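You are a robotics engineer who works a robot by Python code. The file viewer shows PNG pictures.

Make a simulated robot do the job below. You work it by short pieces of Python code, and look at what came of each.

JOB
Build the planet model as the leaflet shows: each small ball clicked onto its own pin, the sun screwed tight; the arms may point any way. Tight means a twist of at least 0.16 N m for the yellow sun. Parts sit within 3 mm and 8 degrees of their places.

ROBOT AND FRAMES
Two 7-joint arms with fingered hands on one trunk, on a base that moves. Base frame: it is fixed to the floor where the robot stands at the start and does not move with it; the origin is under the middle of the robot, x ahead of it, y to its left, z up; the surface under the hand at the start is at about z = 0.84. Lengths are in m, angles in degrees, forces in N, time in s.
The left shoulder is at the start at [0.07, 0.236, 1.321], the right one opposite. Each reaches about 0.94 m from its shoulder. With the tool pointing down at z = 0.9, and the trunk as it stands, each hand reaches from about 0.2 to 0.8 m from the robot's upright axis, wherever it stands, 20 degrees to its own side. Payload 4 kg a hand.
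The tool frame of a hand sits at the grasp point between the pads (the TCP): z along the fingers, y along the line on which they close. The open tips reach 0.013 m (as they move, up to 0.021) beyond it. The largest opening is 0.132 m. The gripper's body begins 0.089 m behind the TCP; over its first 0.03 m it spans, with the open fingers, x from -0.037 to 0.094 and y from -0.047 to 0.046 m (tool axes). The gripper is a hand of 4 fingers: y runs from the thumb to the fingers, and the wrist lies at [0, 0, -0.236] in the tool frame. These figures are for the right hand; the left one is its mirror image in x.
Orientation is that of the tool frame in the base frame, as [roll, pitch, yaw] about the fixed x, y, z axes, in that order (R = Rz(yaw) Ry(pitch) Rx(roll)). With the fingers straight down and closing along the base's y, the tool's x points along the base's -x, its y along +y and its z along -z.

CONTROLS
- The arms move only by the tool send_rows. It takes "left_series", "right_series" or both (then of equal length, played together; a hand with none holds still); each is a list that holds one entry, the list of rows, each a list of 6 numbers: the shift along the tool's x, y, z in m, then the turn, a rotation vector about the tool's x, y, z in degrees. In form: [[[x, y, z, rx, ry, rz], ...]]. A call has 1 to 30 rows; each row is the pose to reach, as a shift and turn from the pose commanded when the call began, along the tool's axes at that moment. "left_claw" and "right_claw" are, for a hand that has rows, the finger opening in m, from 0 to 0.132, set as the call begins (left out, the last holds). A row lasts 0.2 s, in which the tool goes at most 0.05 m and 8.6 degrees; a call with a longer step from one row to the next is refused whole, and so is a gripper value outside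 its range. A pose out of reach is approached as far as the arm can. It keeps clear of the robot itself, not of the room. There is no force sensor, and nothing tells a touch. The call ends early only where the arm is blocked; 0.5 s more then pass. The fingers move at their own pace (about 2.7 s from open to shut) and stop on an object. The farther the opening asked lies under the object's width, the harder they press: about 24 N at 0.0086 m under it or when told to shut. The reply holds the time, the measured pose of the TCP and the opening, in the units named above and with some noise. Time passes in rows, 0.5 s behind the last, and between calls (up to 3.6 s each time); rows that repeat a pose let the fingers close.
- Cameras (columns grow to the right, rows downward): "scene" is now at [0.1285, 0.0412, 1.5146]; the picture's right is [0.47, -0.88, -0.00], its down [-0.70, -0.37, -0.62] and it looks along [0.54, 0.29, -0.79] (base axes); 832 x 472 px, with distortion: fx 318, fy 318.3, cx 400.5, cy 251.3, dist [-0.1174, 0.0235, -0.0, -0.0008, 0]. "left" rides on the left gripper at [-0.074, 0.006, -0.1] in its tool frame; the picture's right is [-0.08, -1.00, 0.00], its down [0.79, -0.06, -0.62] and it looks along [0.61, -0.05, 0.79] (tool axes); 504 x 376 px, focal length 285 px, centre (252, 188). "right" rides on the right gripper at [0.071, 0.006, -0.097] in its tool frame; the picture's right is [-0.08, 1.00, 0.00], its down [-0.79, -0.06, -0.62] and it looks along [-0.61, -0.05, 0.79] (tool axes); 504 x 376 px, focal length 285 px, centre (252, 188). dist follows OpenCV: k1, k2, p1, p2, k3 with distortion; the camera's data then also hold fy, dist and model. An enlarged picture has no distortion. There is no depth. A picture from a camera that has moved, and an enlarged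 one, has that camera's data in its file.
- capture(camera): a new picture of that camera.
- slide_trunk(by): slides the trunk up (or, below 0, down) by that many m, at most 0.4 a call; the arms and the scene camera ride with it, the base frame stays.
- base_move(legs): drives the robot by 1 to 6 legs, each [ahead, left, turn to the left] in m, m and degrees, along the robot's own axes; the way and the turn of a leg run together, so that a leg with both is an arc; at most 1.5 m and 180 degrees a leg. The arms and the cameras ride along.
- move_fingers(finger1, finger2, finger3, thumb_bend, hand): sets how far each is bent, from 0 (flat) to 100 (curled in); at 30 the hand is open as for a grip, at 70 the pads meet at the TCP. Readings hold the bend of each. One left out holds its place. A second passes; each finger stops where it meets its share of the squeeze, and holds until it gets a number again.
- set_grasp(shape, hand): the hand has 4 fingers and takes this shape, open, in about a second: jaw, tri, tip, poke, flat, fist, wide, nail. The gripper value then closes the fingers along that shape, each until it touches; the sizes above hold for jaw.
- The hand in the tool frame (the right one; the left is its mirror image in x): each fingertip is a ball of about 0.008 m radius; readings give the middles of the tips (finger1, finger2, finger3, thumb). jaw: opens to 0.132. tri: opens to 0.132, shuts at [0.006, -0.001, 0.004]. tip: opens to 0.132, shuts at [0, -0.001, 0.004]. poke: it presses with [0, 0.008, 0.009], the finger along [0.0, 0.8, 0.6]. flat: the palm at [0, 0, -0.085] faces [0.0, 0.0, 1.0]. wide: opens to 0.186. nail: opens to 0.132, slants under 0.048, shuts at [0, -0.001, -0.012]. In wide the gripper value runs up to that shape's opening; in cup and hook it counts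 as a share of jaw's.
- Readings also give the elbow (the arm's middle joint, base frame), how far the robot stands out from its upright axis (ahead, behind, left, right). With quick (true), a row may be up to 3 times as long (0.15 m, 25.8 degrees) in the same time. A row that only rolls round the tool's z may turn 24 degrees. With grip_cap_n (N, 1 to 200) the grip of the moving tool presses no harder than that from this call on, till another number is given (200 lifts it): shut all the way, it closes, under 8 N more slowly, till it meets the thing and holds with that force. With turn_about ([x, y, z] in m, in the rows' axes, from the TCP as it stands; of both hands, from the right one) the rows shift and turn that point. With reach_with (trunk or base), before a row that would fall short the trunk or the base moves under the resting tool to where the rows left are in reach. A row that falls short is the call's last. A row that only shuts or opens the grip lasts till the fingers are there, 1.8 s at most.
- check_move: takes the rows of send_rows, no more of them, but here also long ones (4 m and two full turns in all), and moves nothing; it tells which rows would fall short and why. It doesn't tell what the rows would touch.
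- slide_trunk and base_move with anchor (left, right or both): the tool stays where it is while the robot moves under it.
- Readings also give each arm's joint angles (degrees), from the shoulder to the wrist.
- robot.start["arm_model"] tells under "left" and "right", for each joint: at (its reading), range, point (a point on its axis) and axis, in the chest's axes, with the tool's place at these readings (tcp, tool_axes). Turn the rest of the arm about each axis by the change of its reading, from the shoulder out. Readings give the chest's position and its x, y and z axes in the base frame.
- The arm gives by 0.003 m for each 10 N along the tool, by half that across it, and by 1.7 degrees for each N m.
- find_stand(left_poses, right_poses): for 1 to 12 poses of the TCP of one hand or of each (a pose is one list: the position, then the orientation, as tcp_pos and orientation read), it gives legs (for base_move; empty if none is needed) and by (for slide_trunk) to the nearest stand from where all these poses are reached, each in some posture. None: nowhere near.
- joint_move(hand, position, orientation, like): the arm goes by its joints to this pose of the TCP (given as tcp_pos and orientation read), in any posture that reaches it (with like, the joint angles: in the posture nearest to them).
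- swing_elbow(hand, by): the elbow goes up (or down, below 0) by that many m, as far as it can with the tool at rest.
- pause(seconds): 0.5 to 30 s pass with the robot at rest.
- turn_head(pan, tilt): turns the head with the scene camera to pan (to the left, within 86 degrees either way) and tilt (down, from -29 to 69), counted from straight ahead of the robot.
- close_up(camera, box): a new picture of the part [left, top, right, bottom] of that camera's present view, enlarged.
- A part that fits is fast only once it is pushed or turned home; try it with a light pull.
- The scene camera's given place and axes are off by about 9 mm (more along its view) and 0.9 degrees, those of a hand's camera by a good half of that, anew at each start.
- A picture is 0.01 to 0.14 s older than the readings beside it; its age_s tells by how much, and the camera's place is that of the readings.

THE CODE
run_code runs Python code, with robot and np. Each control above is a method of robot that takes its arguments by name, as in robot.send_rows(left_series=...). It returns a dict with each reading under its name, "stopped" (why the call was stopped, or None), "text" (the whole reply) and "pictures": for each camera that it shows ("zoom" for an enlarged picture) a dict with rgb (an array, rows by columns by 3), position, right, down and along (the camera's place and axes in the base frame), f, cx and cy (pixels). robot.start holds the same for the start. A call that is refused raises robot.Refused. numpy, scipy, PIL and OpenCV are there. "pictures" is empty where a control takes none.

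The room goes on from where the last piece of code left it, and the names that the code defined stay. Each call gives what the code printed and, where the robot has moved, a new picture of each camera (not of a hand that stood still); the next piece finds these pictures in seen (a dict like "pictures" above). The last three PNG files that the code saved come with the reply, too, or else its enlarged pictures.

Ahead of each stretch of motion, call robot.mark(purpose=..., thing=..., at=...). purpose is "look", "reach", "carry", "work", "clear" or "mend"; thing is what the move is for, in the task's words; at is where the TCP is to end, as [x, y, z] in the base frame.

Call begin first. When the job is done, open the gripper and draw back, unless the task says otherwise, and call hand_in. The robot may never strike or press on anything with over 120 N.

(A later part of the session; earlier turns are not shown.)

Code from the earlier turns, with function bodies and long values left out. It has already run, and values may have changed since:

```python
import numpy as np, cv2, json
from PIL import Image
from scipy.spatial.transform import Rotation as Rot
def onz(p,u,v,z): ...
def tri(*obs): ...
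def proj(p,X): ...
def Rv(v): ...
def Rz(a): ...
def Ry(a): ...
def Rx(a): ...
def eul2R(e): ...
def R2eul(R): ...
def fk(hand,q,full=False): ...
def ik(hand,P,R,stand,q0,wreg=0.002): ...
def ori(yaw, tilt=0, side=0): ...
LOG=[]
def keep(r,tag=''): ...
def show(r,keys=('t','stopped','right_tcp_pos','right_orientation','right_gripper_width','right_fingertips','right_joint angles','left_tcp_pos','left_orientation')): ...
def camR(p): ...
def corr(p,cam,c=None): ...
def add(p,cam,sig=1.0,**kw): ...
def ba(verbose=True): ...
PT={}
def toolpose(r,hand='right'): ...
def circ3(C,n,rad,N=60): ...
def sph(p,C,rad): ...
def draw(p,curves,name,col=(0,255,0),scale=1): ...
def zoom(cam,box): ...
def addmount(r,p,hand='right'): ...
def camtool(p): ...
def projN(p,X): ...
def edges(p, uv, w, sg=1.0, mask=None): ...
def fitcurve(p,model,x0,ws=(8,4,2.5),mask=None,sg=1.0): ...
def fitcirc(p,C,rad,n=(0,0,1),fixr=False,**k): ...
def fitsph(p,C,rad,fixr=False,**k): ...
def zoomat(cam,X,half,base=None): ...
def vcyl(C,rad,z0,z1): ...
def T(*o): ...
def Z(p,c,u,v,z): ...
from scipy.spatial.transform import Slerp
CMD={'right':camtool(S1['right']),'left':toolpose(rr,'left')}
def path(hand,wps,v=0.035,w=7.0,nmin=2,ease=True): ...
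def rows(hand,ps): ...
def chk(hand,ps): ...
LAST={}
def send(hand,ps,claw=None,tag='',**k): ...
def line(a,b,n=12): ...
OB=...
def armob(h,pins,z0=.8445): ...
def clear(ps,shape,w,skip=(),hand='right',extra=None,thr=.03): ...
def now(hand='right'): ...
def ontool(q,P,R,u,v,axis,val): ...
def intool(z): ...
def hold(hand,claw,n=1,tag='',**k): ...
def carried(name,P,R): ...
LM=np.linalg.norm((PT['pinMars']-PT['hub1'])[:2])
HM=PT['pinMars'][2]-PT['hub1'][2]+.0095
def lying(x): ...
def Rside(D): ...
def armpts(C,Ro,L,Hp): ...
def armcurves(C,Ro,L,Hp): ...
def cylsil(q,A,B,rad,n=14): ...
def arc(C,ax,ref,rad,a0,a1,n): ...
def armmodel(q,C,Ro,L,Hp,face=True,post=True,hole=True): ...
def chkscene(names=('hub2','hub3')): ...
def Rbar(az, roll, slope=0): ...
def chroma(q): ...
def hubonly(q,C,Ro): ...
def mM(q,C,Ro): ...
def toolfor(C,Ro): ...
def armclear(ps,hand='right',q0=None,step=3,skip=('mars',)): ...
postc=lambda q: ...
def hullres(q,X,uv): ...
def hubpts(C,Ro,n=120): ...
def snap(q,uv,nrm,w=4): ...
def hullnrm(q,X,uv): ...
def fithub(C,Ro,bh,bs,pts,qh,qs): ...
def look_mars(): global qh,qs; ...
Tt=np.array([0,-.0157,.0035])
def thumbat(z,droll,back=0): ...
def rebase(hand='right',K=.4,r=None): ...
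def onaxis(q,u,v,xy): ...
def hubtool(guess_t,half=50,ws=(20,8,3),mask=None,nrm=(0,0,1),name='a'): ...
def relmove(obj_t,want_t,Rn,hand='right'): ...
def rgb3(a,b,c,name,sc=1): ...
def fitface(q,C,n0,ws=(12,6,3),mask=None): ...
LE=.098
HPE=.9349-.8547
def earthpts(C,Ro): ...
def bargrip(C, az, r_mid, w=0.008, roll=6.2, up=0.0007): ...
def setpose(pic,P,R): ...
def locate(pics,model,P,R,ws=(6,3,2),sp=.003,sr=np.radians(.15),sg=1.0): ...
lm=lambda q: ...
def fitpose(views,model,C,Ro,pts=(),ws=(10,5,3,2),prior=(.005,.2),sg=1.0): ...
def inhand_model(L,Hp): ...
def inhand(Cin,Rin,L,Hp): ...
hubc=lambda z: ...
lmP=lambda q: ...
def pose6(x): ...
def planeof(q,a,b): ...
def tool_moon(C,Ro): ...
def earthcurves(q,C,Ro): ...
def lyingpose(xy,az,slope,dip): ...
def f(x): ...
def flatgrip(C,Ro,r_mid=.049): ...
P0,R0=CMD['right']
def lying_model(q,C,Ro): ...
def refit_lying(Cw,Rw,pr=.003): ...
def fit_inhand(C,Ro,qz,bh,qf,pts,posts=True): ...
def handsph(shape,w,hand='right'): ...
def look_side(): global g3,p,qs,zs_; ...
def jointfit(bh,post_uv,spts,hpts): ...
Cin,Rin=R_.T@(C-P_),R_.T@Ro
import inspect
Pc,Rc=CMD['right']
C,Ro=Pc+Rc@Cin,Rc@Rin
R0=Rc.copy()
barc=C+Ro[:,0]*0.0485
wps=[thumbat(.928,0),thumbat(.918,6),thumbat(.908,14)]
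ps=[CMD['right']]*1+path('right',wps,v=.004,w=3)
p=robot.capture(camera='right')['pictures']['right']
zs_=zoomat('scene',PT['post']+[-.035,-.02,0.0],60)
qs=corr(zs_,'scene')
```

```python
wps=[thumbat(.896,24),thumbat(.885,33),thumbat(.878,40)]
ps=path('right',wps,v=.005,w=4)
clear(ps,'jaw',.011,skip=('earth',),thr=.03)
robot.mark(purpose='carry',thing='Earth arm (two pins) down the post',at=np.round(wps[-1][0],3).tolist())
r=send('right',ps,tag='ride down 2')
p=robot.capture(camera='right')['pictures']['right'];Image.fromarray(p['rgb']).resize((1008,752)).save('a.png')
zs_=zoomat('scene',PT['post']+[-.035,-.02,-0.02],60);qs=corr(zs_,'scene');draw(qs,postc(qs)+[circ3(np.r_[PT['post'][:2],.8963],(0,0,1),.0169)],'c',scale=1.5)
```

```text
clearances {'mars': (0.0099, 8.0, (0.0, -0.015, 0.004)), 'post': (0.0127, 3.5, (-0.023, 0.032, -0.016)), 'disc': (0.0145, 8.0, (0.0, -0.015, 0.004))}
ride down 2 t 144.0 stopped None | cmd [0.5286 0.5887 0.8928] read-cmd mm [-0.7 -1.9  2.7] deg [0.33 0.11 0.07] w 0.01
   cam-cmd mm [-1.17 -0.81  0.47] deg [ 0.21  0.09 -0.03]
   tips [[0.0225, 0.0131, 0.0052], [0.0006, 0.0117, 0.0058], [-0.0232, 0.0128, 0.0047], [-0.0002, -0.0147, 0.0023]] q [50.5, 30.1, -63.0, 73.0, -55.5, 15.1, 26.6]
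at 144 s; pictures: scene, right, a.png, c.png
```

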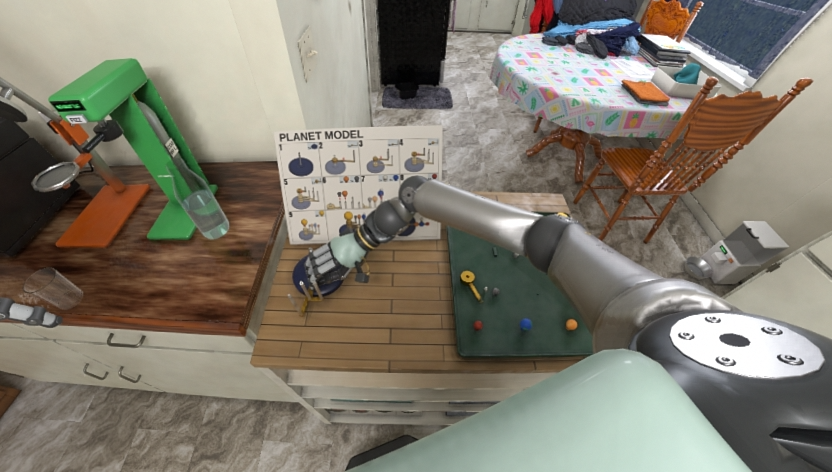

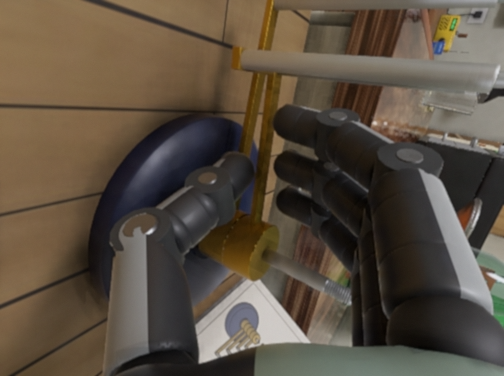

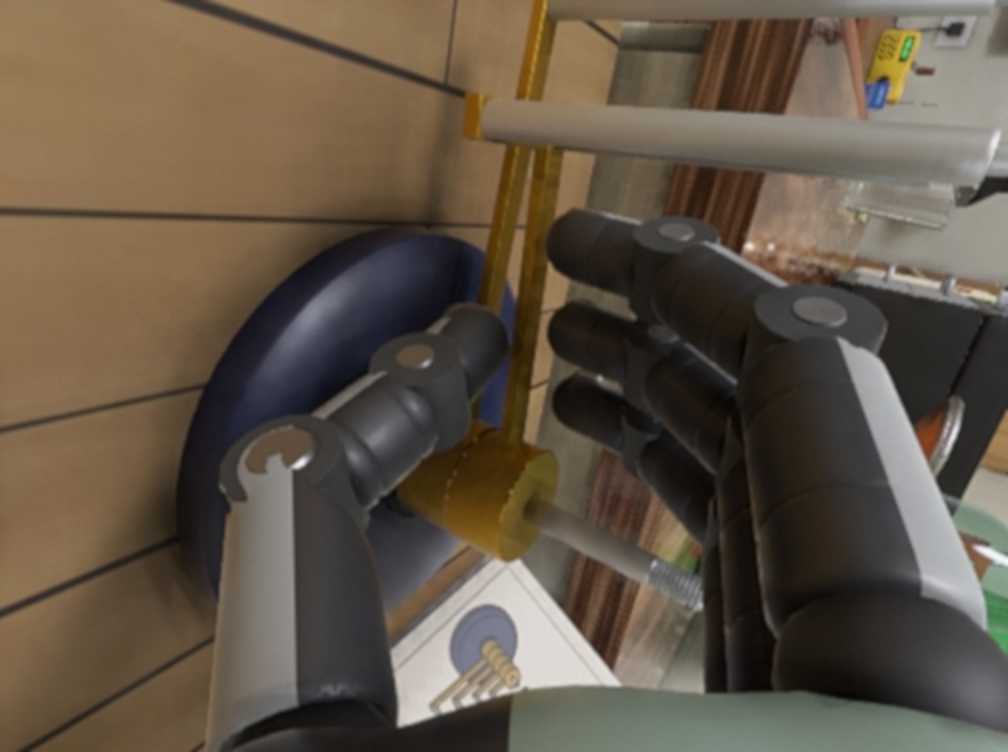

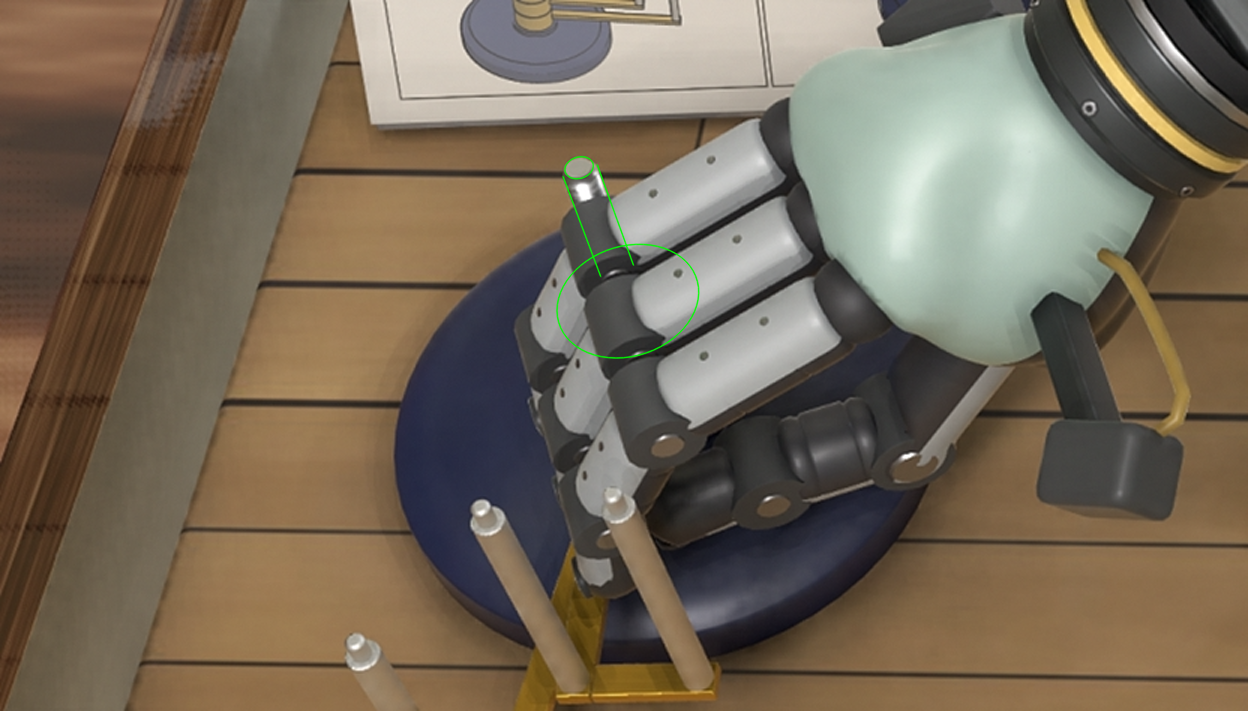

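```python
for tag,r in LOG:
    if 'right_fingertips' in r and r['t']<105:
        print(f"{tag[:22]:22s} t{r['t']:6.1f} w{r['right_gripper_width']:.4f}",np.round(np.array(r['right_tcp_pos']) if 'right_tcp_pos' in r else 0,3),[list(np.round(np.array(t)*1e3).astype(int).tolist()) for t in r['right_fingertips']])
print(LOG[-1][1].keys())
```

```text
base                   t   4.1 w0.1321 [0.52  0.529 1.196] [[23, 74, 5], [0, 74, 5], [-23, 74, 5], [0, -75, 4]]
head                   t   5.7 w0.1321 [0.52  0.529 1.196] [[23, 74, 5], [0, 74, 5], [-23, 74, 5], [0, -75, 4]]
                       t   6.6 w0.1322 [0.52  0.529 1.196] [[23, 74, 5], [0, 74, 5], [-23, 101, -11], [0, -76, 4]]
to hub1                t  10.6 w0.0561 [0.769 0.243 0.927] [[23, 36, 6], [0, 36, 5], [-23, 103, -11], [0, -38, 3]]
down hub1              t  13.1 w0.0458 [0.775 0.254 0.861] [[23, 31, 5], [0, 31, 6], [-24, 100, -10], [0, -32, 3]]
grip hub1              t  14.6 w0.0258 [0.775 0.254 0.861] [[23, 14, 6], [0, 22, 6], [-22, 99, -9], [0, -27, 3]]
carry mars             t  20.7 w0.0000 [0.575 0.613 1.001] [[23, -10, -3], [0, 8, 6], [-23, 89, -2], [0, -4, 3]]
jaw                    t  22.4 w0.1313 [0.576 0.613 1.001] [[23, 66, 8], [1, 65, 10], [-23, 74, 5], [0, -68, 6]]
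to bar                 t  26.0 w0.0196 [0.609 0.42  0.885] [[23, 18, 5], [-1, 18, 5], [-22, 18, 5], [0, -20, 4]]
down bar               t  27.1 w0.0148 [0.602 0.418 0.858] [[23, 16, 6], [1, 16, 5], [-24, 16, 6], [0, -16, 2]]
grip bar               t  28.9 w0.0008 [0.604 0.42  0.857] [[24, 7, 5], [1, 7, 5], [-23, 8, 3], [0, -9, 3]]
lift bar               t  29.9 w0.0013 [0.603 0.419 0.872] [[24, 7, 5], [0, 7, 6], [-23, 8, 4], [0, -9, 3]]
                       t  31.9 w0.0012 [0.603 0.419 0.872] [[24, 7, 5], [0, 7, 5], [-23, 8, 4], [0, -9, 3]]
roll up 1              t  35.7 w0.0009 [0.536 0.439 0.926] [[24, 7, 5], [0, 7, 5], [-23, 7, 5], [0, -9, 3]]
hover mars             t  39.0 w0.0005 [0.533 0.581 0.966] [[24, 7, 5], [0, 7, 5], [-23, 6, 4], [0, -9, 3]]
align mars             t  40.7 w0.0003 [0.53  0.582 0.962] [[24, 7, 5], [0, 7, 5], [-23, 7, 3], [0, -9, 3]]
thread mars            t  42.6 w0.0003 [0.532 0.582 0.948] [[24, 7, 5], [0, 7, 5], [-23, 7, 3], [0, -9, 3]]
slide mars             t  43.8 w0.0000 [0.532 0.583 0.938] [[24, 8, 5], [-1, 9, 7], [-23, 10, 5], [-1, -6, 3]]
ride down 1            t  46.5 w0.0121 [0.529 0.584 0.924] [[23, 13, 6], [0, 15, 5], [-23, 14, 5], [0, -16, 4]]
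ride down 2            t  48.6 w0.0118 [0.527 0.593 0.886] [[23, 13, 6], [0, 15, 5], [-23, 14, 5], [0, -16, 4]]
withdraw               t  50.0 w0.0118 [0.546 0.546 0.906] [[23, 13, 6], [0, 15, 5], [-23, 14, 5], [0, -16, 4]]
to hub2                t  53.1 w0.0496 [0.687 0.247 0.908] [[23, 33, 6], [0, 33, 5], [-23, 34, 6], [0, -34, 3]]
preshape               t  55.0 w0.0378 [0.688 0.248 0.909] [[24, 14, 5], [-1, 31, 5], [-24, 16, 5], [-1, -33, 4]]
down hub2              t  56.7 w0.0378 [0.695 0.24  0.863] [[24, 14, 5], [-1, 31, 5], [-23, 13, 5], [-1, -33, 4]]
centre                 t  57.4 w0.0378 [0.697 0.238 0.862] [[24, 14, 5], [-1, 31, 5], [-24, 15, 6], [-1, -33, 4]]
cage                   t  58.8 w0.0210 [0.696 0.239 0.861] [[22, 5, 3], [0, 23, 6], [-23, 8, 5], [0, -22, 4]]
lift earth             t  60.1 w0.0235 [0.695 0.239 0.872] [[24, 7, 4], [0, 23, 6], [-23, 6, 5], [0, -24, 4]]
                       t  61.6 w0.0230 [0.695 0.239 0.872] [[24, 4, 4], [0, 20, 5], [-23, 0, 3], [0, -26, 6]]
                       t  63.1 w0.0197 [0.695 0.238 0.872] [[23, 2, 4], [0, 22, 6], [-23, 0, 3], [-1, -24, 6]]
release                t  64.8 w0.0534 [0.693 0.238 0.897] [[23, 34, 4], [1, 40, 6], [-23, 33, 5], [0, -36, 2]]
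tip                    t  65.7 w0.1321 [0.693 0.239 0.897] [[23, 96, -6], [0, 73, 6], [-23, 98, -8], [-1, -72, 4]]
down hub2 tip          t  68.8 w0.0454 [0.693 0.237 0.86 ] [[22, 101, -12], [0, 30, 5], [-23, 100, -8], [0, -32, 3]]
pinch                  t  70.7 w0.0298 [0.693 0.237 0.861] [[23, 88, 0], [-1, 22, 5], [-23, 90, -2], [1, -25, 4]]
lift earth             t  72.0 w0.0299 [0.696 0.238 0.873] [[23, 90, -3], [-1, 22, 5], [-23, 89, -2], [0, -26, 4]]
                       t  73.5 w0.0296 [0.695 0.238 0.873] [[24, 102, -12], [-1, 23, 5], [-23, 102, -12], [0, -25, 4]]
rise                   t  74.3 w0.0450 [0.695 0.237 0.895] [[24, 102, -12], [0, 30, 5], [-23, 102, -12], [-1, -32, 3]]
jaw                    t  75.2 w0.1319 [0.695 0.237 0.895] [[23, 75, 5], [0, 73, 7], [-23, 74, 5], [0, -72, 5]]
over bar               t  79.7 w0.0176 [0.705 0.191 0.878] [[23, 16, 5], [0, 16, 5], [-23, 17, 7], [0, -18, 2]]
down bar2              t  81.0 w0.0178 [0.703 0.192 0.862] [[23, 16, 5], [0, 16, 5], [-23, 17, 7], [0, -18, 2]]
level                  t  82.1 w0.0133 [0.704 0.192 0.861] [[22, 14, 5], [0, 16, 6], [-23, 14, 5], [0, -17, 3]]
grip bar2              t  83.6 w0.0049 [0.704 0.192 0.861] [[23, 10, 5], [0, 10, 4], [-23, 9, 6], [-1, -11, 3]]
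lift earth             t  84.8 w0.0047 [0.703 0.192 0.873] [[23, 10, 5], [0, 10, 4], [-23, 9, 6], [-1, -11, 3]]
                       t  86.3 w0.0047 [0.703 0.192 0.873] [[23, 10, 5], [0, 10, 4], [-23, 9, 6], [-1, -11, 3]]
hover earth            t  91.3 w0.0002 [0.592 0.561 0.973] [[23, -1, 3], [0, 9, 6], [-22, -1, 3], [0, -3, 2]]
dict_keys(['stopped', 't', 'left_tcp_pos', 'left_orientation', 'left_gripper_width', 'left_shape', 'left_bend', 'left_fingertips', 'left_joint angles', 'left_elbow', 'right_tcp_pos', 'right_orientation', 'right_gripper_width', 'right_shape', 'right_bend', 'right_fingertips', 'right_joint angles', 'right_elbow', "right joints allow a turn about the tool's z of", 'trunk travel left (down, up)', 'robot x, y, heading', 'stands out', 'chest position', 'chest axes', 'head pan, tilt'])
at 144 s; pictures: none, as the robot has not moved
```

```python
post=PT['post']
def azr(X): d=np.array(X)[:2]-post[:2];return round(np.degrees(np.arctan2(d[1],d[0]))%360,1),round(np.linalg.norm(d)*1e3,1)
for nm,uv,z in (('E',(482,507),.968),('Moon',(615,492),.972),('Mars',(357,641),.968)):
    X=onz(qs,uv[0]/1.5,uv[1]/1.5,z);print(nm,X,azr(X))
print(LE,HPE,LM,HM)
CE=np.r_[post[:2],.8873];OB['earth']=earthpts(CE,Rz(193.5))
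hub3=PT['hub3'];Rv3=ori(-25.5)
Pg=np.r_[hub3[:2],.8605]-Rv3@np.array([0,-.001,0])
for w in(.046,.03): clear([(Pg,Rv3)],'tip',w,skip=('venus',),thr=.03)
clear([(Pg,Rv3)],'tip',.046,skip=tuple(k for k in OB if k!='venus'),thr=.03)
Pc,Rc=CMD['right'];zd=Rc[:,2]*[1,1,0];zd/=np.linalg.norm(zd)
Rm=Rot.from_matrix([Rc,Rv3]).mean(weights=[.6,.4]).as_matrix()
wps=[(Pc-zd*.02+[0,0,.004],Rc),(Pc-zd*.055+[0,0,.03],Rc),(np.array([.585,.42,.96]),Rm),(Pg+[0,0,.085],Rv3)]
ps=path('right',wps,v=.035,w=6.5)
clear(ps,'jaw',.011,thr=.03);chk('right',ps)
```

```text
E [0.4728 0.5895 0.968 ] (np.float64(189.4), np.float64(103.4))
Moon [0.4778 0.562  0.972 ] (np.float64(204.6), np.float64(106.7))
Mars [0.4393 0.6038 0.968 ] (np.float64(181.1), np.float64(135.5))
0.098 0.08019999999999994 0.12959140169952632 0.09929788864776716
clearances {'grey': (0.0209, 0.0, (0.0, -0.041, -0.019)), 'rim': (0.0001, 0.0, (0.0, 0.036, -0.002))}
clearances {'grey': (0.0259, 0.0, (0.0, -0.039, -0.025)), 'rim': (0.0048, 0.0, (0.0, 0.028, -0.002))}
clearances {'venus': (0.0056, 0.0, (0.0, -0.033, 0.004))}
clearances {'mars': (0.0172, 0.0, (0.0, -0.015, 0.004)), 'earth': (0.0029, 0.0, (0.0, 0.014, 0.005)), 'post': (0.013, 0.0, (-0.023, 0.035, -0.022)), 'disc': (0.0157, 0.0, (0.0, -0.015, 0.004))}
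18 rows: every row is in reach
right fingertips at the last pose, as now bent (base frame): [[0.589, 0.25, 0.942], [0.609, 0.239, 0.942], [0.63, 0.23, 0.942], [0.598, 0.216, 0.944]]
at 144 s; pictures: scene
```

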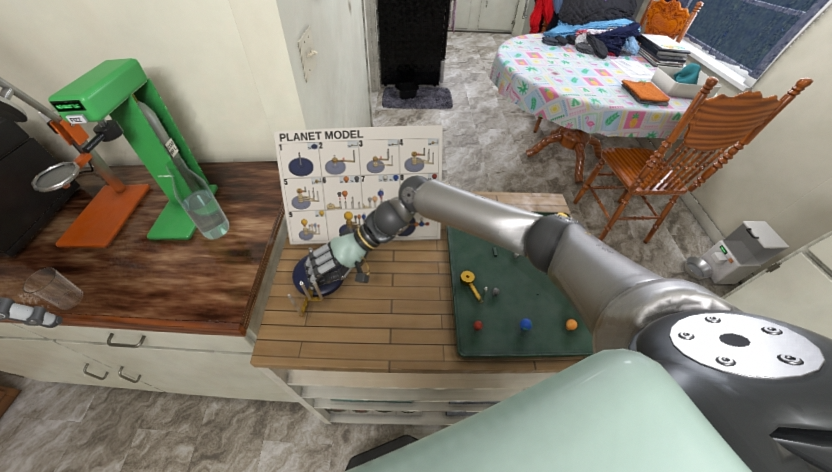

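```python
OB['earth']=earthpts(CE,Rz(189.4))
Rv3=ori(-94.5)
Pg=np.r_[hub3[:2],.8605]-Rv3@np.array([0,-.001,0])
for w in(.046,.03): clear([(Pg,Rv3)],'tip',w,skip=('venus',),thr=.03)
clear([(Pg,Rv3)],'tip',.046,skip=tuple(k for k in OB if k!='venus'),thr=.03)
clear([(Pg,Rv3)],'tip',.03,skip=tuple(k for k in OB if k!='venus'),thr=.03)
sl=Slerp([0,1],Rot.from_matrix([Rc,Rv3]))
wps=[(Pc-zd*.02+[0,0,.004],Rc),(Pc-zd*.055+[0,0,.03],Rc),(np.array([.585,.41,.975]),sl(.45).as_matrix()),(Pg+[0,0,.085],Rv3)]
ps=path('right',wps,v=.04,w=7.5)
clear(ps,'jaw',.011,thr=.03);chk('right',ps);armclear(ps)
clear([ps[-1]],'tip',.132,thr=.05)
```

```text
clearances {'rim': (0.0202, 0.0, (0.0, -0.033, 0.004))}
clearances {'rim': (0.0218, 0.0, (0.0, -0.025, 0.004))}
clearances {'venus': (0.0041, 0.0, (0.0, -0.033, 0.004))}
clearances {'venus': (-0.0026, 0.0, (0.0, -0.025, 0.004))}
clearances {'mars': (0.0175, 0.0, (0.0, -0.015, 0.004)), 'earth': (0.0032, 0.0, (-0.023, 0.014, 0.005)), 'post': (0.013, 0.0, (-0.023, 0.035, -0.022)), 'disc': (0.0157, 0.0, (0.0, -0.015, 0.004))}
24 rows: every row is in reach
right fingertips at the last pose, as now bent (base frame): [[0.619, 0.249, 0.943], [0.617, 0.226, 0.942], [0.616, 0.203, 0.942], [0.591, 0.228, 0.944]]
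[ 51.  30. -63.  72. -56.  16.  26.] elb [0.5  0.12 1.14] j5 [0.643 0.364 1.09 ] j6 [0.627 0.413 1.031] post 0.085
[ 51.  38. -60.  79. -59.  17.  31.] elb [0.51 0.08 1.15] j5 [0.659 0.313 1.127] j6 [0.647 0.362 1.067] leaflet 0.116
[ 46.  49. -53.  96. -59.   6.  57.] elb [0.5  0.01 1.16] j5 [0.631 0.259 1.171] j6 [0.621 0.313 1.114] leaflet 0.152
[ 45.  55. -49. 107. -62.  -5.  82.] elb [ 0.49 -0.02  1.18] j5 [0.606 0.235 1.21 ] j6 [0.595 0.287 1.153] venus 0.178
[ 47.  58. -49. 113. -70. -12. 107.] elb [ 0.49 -0.03  1.2 ] j5 [0.59  0.225 1.24 ] j6 [0.578 0.27  1.177] venus 0.173
[ 51.  59. -50. 114. -80. -16. 130.] elb [ 0.49 -0.04  1.21] j5 [0.587 0.224 1.262] j6 [0.574 0.256 1.192] venus 0.168
[ 65.  62. -67. 113. -84. -12. 152.] elb [ 0.5  -0.04  1.25] j5 [0.593 0.228 1.272] j6 [0.583 0.245 1.196] venus 0.159
[ 78.  63. -86. 109. -84.  -8. 166.] elb [ 0.51 -0.04  1.29] j5 [0.609 0.228 1.264] j6 [0.6   0.233 1.187] venus 0.146
[ 81.  63. -90. 108. -84.  -6. 169.] elb [ 0.51 -0.03  1.29] j5 [0.614 0.227 1.26 ] j6 [0.606 0.229 1.182] venus 0.141
clearances {'venus': (0.0368, 0.0, (0.0, -0.076, 0.004))}
at 144 s; pictures: scene
```

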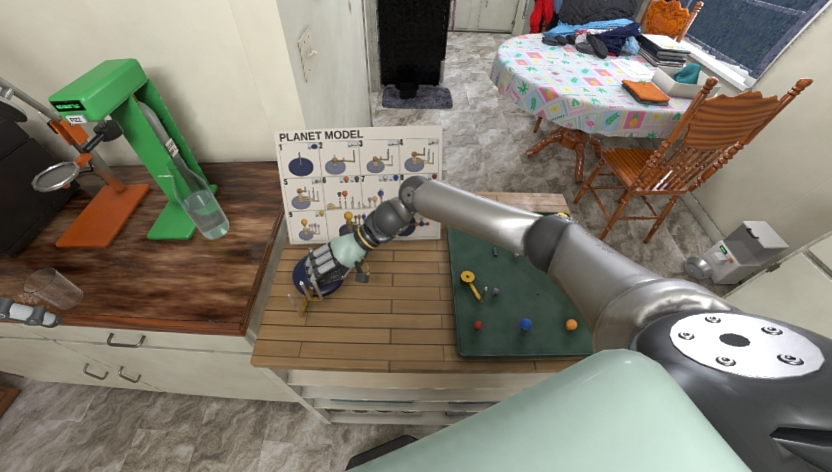

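```python
z=zoomat('scene',hub3+[-.01,0,.01],45);q=corr(z,'scene')
Rv3=ori(-28)
Pg=np.r_[hub3[:2],.861]-Rv3@np.array([0,-.001,0])
S=handsph('tip',.041,'right');Cs=S[:,:3]@Rv3.T+Pg
X,r_=OB['rim'];print(r_,X[np.argsort(np.linalg.norm(X-hub3,axis=1))[:6]])
near=X[np.linalg.norm(X-hub3,axis=1)<.09]
draw(q,[circ3(hub3,(0,0,1),.0169)]+[[x] for x in near]+[sph(q,c,s[3]) for c,s in zip(Cs,S) if s[2]>-.015],'a',scale=1.5)
for w in(.044,.041,.03): clear([(Pg,Rv3)],'tip',w,skip=('venus',),thr=.03)
clear([(Pg,Rv3)],'tip',.041,skip=tuple(k for k in OB if k!='venus'),thr=.03)
print(np.round(S[S[:,2]>-.03],4))
```

```text
0.002 [[0.6002 0.2665 0.8545]
 [0.6053 0.267  0.8545]
 [0.5952 0.2659 0.8545]
 [0.6103 0.2676 0.8545]
 [0.5902 0.2653 0.8545]
 [0.6153 0.2682 0.8545]]
clearances {'grey': (0.0219, 0.0, (0.0, -0.04, -0.019)), 'rim': (0.0016, 0.0, (0.0, 0.035, -0.002))}
clearances {'grey': (0.0228, 0.0, (0.0, -0.039, -0.019)), 'rim': (0.0024, 0.0, (0.0, 0.033, -0.002))}
clearances {'grey': (0.0262, 0.0, (0.0, -0.039, -0.025)), 'rim': (0.0058, 0.0, (0.0, 0.028, -0.002))}
clearances {'venus': (0.003, 0.0, (0.0, -0.03, 0.004))}
[[ 0.023   0.0914 -0.0286  0.009 ]
 [ 0.023   0.0972 -0.0198  0.009 ]
 [ 0.023   0.103  -0.011   0.009 ]
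 [ 0.      0.0462 -0.0284  0.01  ]
 [ 0.      0.0445 -0.0222  0.01  ]
 [ 0.      0.0428 -0.016   0.01  ]
 [ 0.      0.0428 -0.016   0.0085]
 [ 0.      0.038  -0.009   0.0085]
 [ 0.      0.0332 -0.002   0.0085]
 [ 0.      0.0285  0.005   0.0085]
 [-0.023   0.0914 -0.0286  0.009 ]
 [-0.023   0.0972 -0.0198  0.009 ]
 [-0.023   0.103  -0.011   0.009 ]
 [ 0.     -0.0422 -0.0246  0.012 ]
 [ 0.     -0.0395 -0.019   0.012 ]
 [ 0.     -0.0395 -0.019   0.0097]
 [ 0.     -0.0364 -0.0113  0.0097]
 [ 0.     -0.0333 -0.0037  0.0097]
 [ 0.     -0.0302  0.004   0.0097]]
at 144 s; pictures: a.png
```

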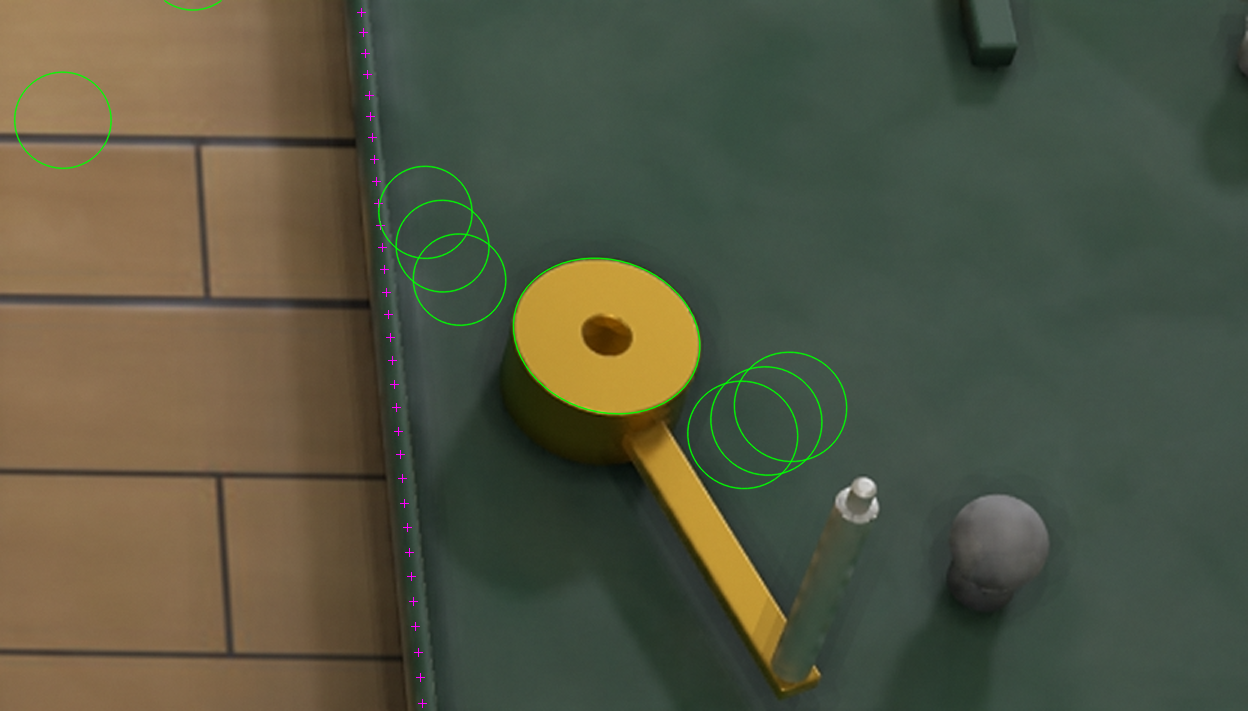

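```python
Rv3=ori(-25.5)
Pg=np.r_[hub3[:2],.861]-Rv3@np.array([0,-.001,0])
sl=Slerp([0,1],Rot.from_matrix([Rc,Rv3]))
wps=[(Pc-zd*.02+[0,0,.004],Rc),(Pc-zd*.055+[0,0,.03],Rc),(np.array([.585,.40,.965]),sl(.5).as_matrix()),(Pg+[0,.02,.075],sl(.96).as_matrix()),(Pg+[0,0,.055],Rv3)]
ps=path('right',wps,v=.04,w=7.5)
clear(ps,'jaw',.011,thr=.03);clear([ps[-1]],'tip',.132,thr=.05);c=chk('right',ps)
if 'every row' in c['text']:
    robot.mark(purpose='reach',thing='Venus arm (for the orange ball)',at=np.round(Pg,3).tolist())
    r=send('right',ps,tag='to hub3')
    r=keep(robot.set_grasp(shape='tip',hand='right'),'tip');LAST['r']=r
    Pc,Rc=CMD['right'];g=Rc.T@(hub3-Pc);print('expected',g*1e3)
    ht,z=hubtool(g,half=40)
    zs_=zoomat('scene',post+[-.045,-.01,-0.03],60);qs=corr(zs_,'scene');draw(qs,postc(qs)+[circ3(np.r_[post[:2],.8963],(0,0,1),.0169)],'c',scale=1.5)
```

```text
clearances {'mars': (0.0187, 0.0, (0.0, -0.015, 0.004)), 'earth': (0.0034, 0.0, (-0.023, 0.014, 0.005)), 'post': (0.013, 0.0, (-0.023, 0.035, -0.022)), 'disc': (0.016, 0.0, (0.0, -0.015, 0.004))}
clearances {'grey': (0.034, 0.0, (0.0, -0.076, 0.004)), 'venus': (0.0309, 0.0, (0.0, -0.076, 0.004))}
16 rows: every row is in reach
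right fingertips at the last pose, as now bent (base frame): [[0.589, 0.25, 0.913], [0.609, 0.239, 0.913], [0.63, 0.23, 0.913], [0.598, 0.216, 0.915]]
to hub3 t 148.3 stopped None | cmd [0.6056 0.2298 0.916 ] read-cmd mm [-1.5 -1.7  0.9] deg [ 0.14 -0.18  0.1 ] w 0.0106
   cam-cmd mm [-2.92 -0.23  1.39] deg [ 0.03 -0.1   0.21]
   tips [[0.023, 0.0142, 0.0044], [-0.0005, 0.0129, 0.0049], [-0.0232, 0.0128, 0.0047], [0.0005, -0.0151, 0.0028]] q [86.9, 62.0, -103.6, 107.9, -74.5, -6.6, 100.2]
expected [-0.     -1.     52.2316]
hub top in tool [-1.8468  1.5907 53.4973] (61, 90, 0.31) hole [-2.1509  1.5624 53.4973] (69, 90, 0.21)
at 149 s; pictures: scene, right, a.png, c.png
```

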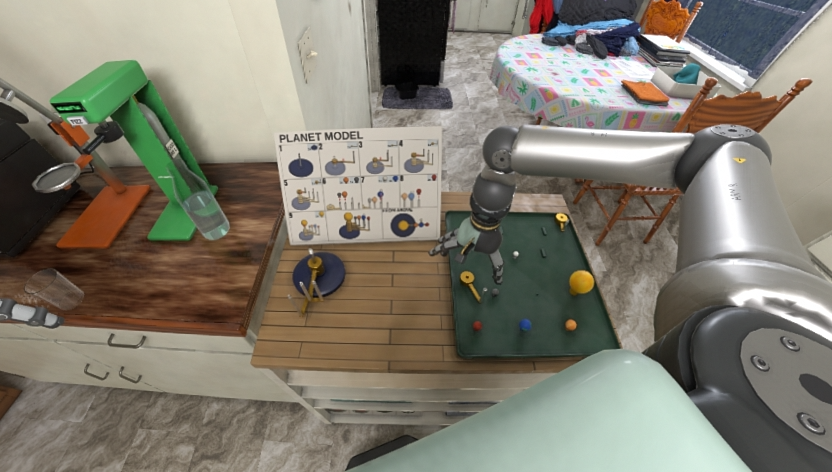

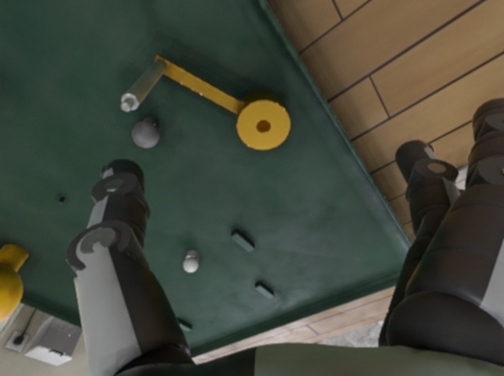

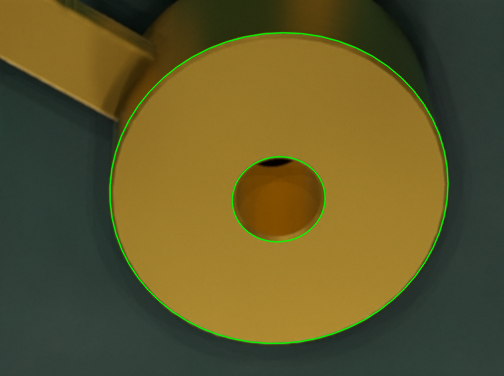

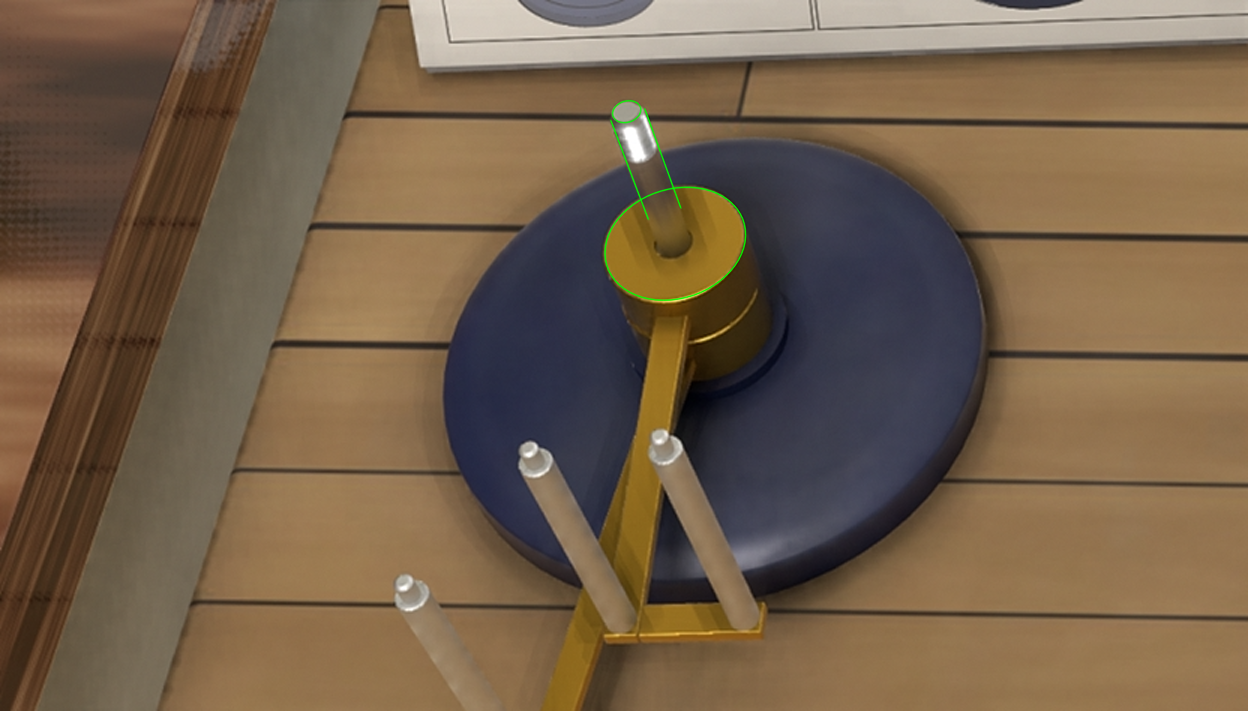

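```python
ht=np.array([-.0020,.0016,.0535])
Pg=relmove(ht,[0,-.0008,-.0032],Rv3);print(Pg)
Pc,Rc=CMD['right']
zs=np.r_[.054,.051,.047,.042,.037,.032,.027,.022,.017,.011,.005,.001,0]
ps=[(Pg+(Pc-Pg)*[1,1,0]*max(0,1-(i+1)/6)+[0,0,z],Rv3) for i,z in enumerate(zs)]
r=send('right',ps,claw=.041,tag='down hub3')
ht,z=hubtool(np.array([0,-.0008,-.0032]),half=70)
```

```text
[0.6084 0.2311 0.8593]
down hub3 t 152.3 stopped None | cmd [0.6084 0.2311 0.8593] read-cmd mm [-1.3 -2.2  1.1] deg [ 0.05 -0.13  0.1 ] w 0.042
   cam-cmd mm [-1.98 -1.49  0.7 ] deg [ 0.1  -0.06  0.12]
   tips [[0.0229, 0.1035, -0.0124], [-0.0002, 0.0274, 0.0044], [-0.0228, 0.1032, -0.0128], [-0.0006, -0.0311, 0.0044]] q [82.6, 59.2, -107.6, 102.5, -67.0, -9.0, 97.2]
hub top in tool [-0.7364 -1.163  -1.1427] (78, 90, 0.13) hole [-0.7283 -1.152  -1.1427] (82, 90, 0.13)
at 152 s; pictures: scene, right, a.png
```

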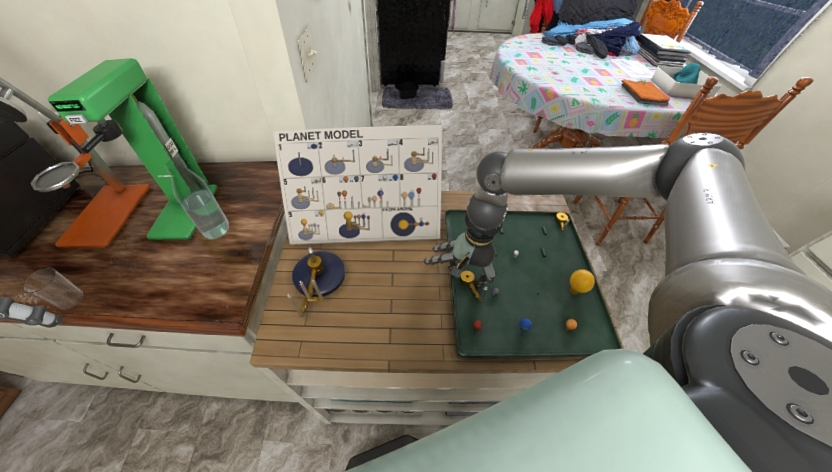

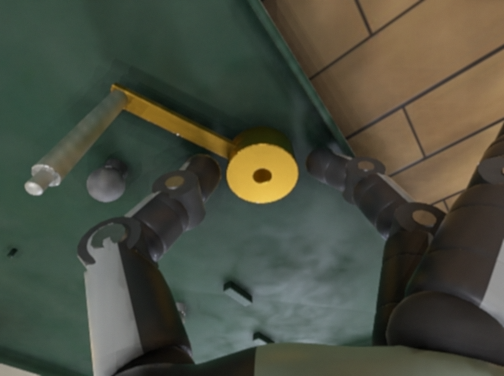

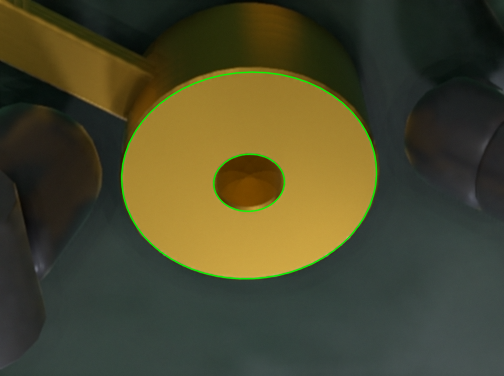

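```python
z=zoom('right',[212,118,312,212]);q=intool(z)
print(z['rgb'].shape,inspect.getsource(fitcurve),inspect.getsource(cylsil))
T=np.array([.0008,-.001,-.0032])
ez=np.array([0,0,1.])
def hubc(q,T,ez=ez): return [circ3(T,ez,.0165),circ3(T+ez*.0005,ez,.017),circ3(T+ez*.0175,ez,.017),circ3(T,ez,.00435)]
draw(q,hubc(q,T),'a',scale=2.2);Image.fromarray(z['rgb']).resize((1100,int(1100*z['rgb'].shape[0]/z['rgb'].shape[1]))).save('b.png')
```

```text
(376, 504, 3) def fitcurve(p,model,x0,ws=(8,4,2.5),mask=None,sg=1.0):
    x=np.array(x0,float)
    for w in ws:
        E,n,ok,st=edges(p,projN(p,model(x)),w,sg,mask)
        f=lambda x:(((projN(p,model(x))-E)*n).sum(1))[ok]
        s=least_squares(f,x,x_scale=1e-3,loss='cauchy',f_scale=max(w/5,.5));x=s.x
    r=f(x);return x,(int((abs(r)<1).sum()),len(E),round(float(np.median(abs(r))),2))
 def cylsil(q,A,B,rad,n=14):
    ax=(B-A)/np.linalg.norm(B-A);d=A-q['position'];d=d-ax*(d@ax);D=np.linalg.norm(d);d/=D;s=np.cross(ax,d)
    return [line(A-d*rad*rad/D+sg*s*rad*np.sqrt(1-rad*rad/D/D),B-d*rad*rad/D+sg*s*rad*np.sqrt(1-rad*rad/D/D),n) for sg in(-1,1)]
at 152 s; pictures: a.png, b.png
```

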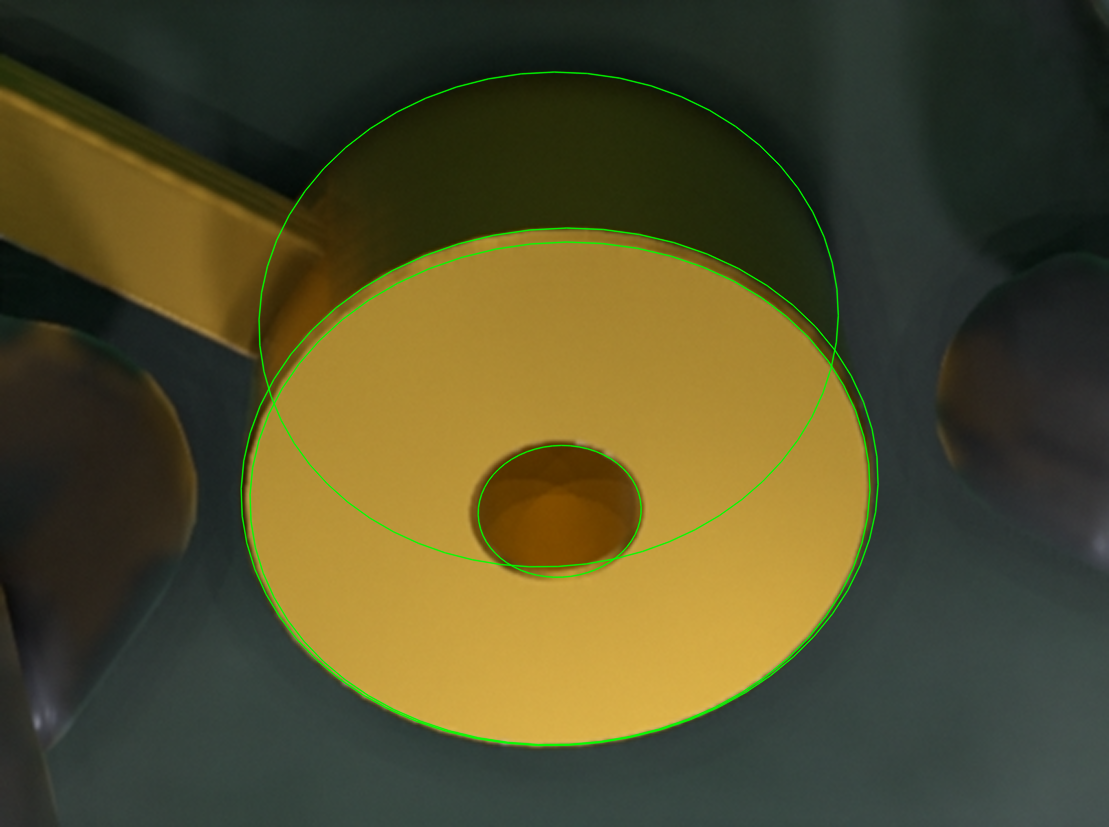

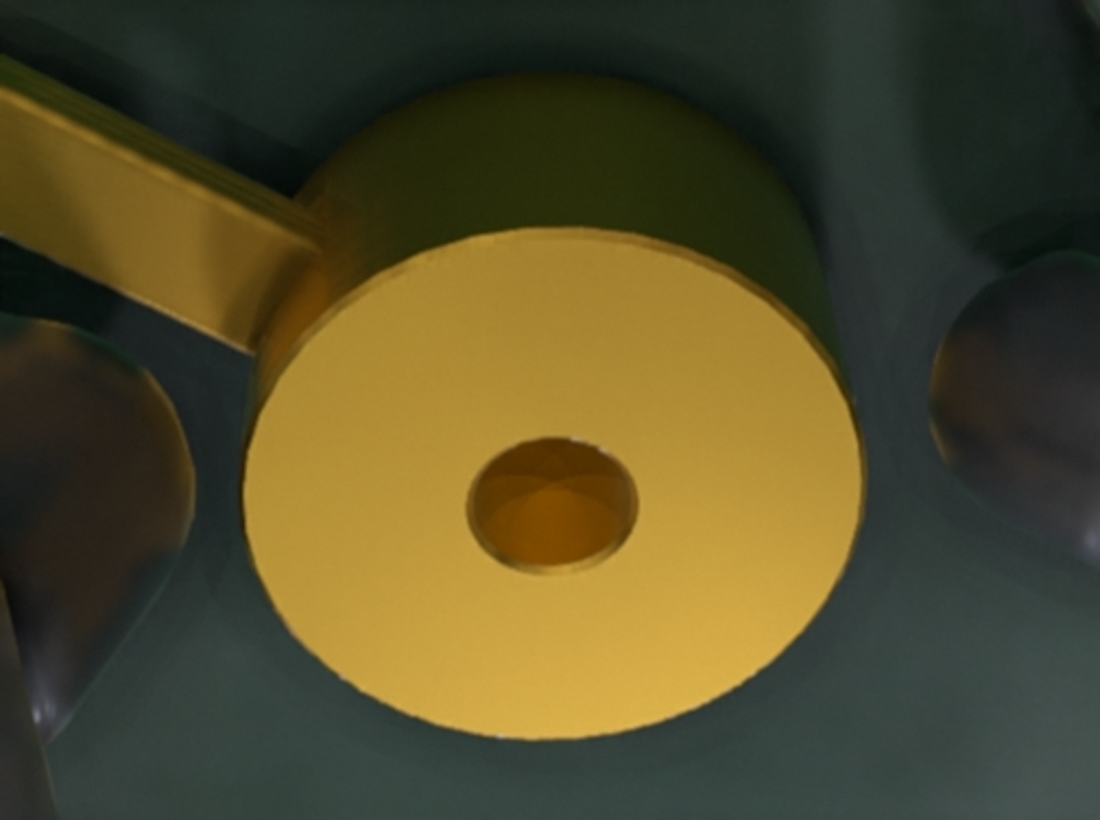

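```python
Pc,Rc=CMD['right'];Pg=Pc+Rc@np.array([.0008,0,0])
r=send('right',[(Pg,Rc)]*4,claw=.0245,tag='pinch venus',grip_cap_n=200)
z0=zoom('right',[0,60,340,314]);
robot.mark(purpose='carry',thing='Venus arm onto the post',at=[0.575,0.606,0.97])
r=send('right',[(Pg+[0,0,.003],Rc),(Pg+[0,0,.008],Rc)],tag='lift venus')
z1=zoom('right',[0,60,340,314])
rgb3(z0,z1,z1,'a',2)
Image.fromarray(z1['rgb']).resize((1008,752)).save('b.png')
```

```text
pinch venus t 154.2 stopped None | cmd [0.6077 0.2314 0.8593] read-cmd mm [-1.  -2.   1.2] deg [ 0.14 -0.18  0.1 ] w 0.0304
   cam-cmd mm [-1.63 -1.37  0.79] deg [ 0.14 -0.08  0.12]
   tips [[0.0231, 0.0849, 0.0014], [-0.0001, 0.0204, 0.0034], [-0.0232, 0.0871, -0.0004], [0.0004, -0.0237, 0.0036]] q [82.6, 59.2, -107.6, 102.7, -67.0, -9.0, 97.3]
lift venus t 155.1 stopped None | cmd [0.6077 0.2314 0.8673] read-cmd mm [-3.1 -0.7  1.2] deg [ 0.14 -0.18  0.1 ] w 0.0294
   cam-cmd mm [-2.57 -1.43  2.31] deg [ 0.13 -0.27  0.19]
   tips [[0.0229, 0.0784, 0.0045], [0.0005, 0.021, 0.0042], [-0.023, 0.081, 0.0019], [0.0004, -0.0237, 0.0036]] q [83.2, 59.6, -107.1, 103.6, -68.0, -8.8, 97.9]
at 155 s; pictures: scene, right, a.png, b.png
```

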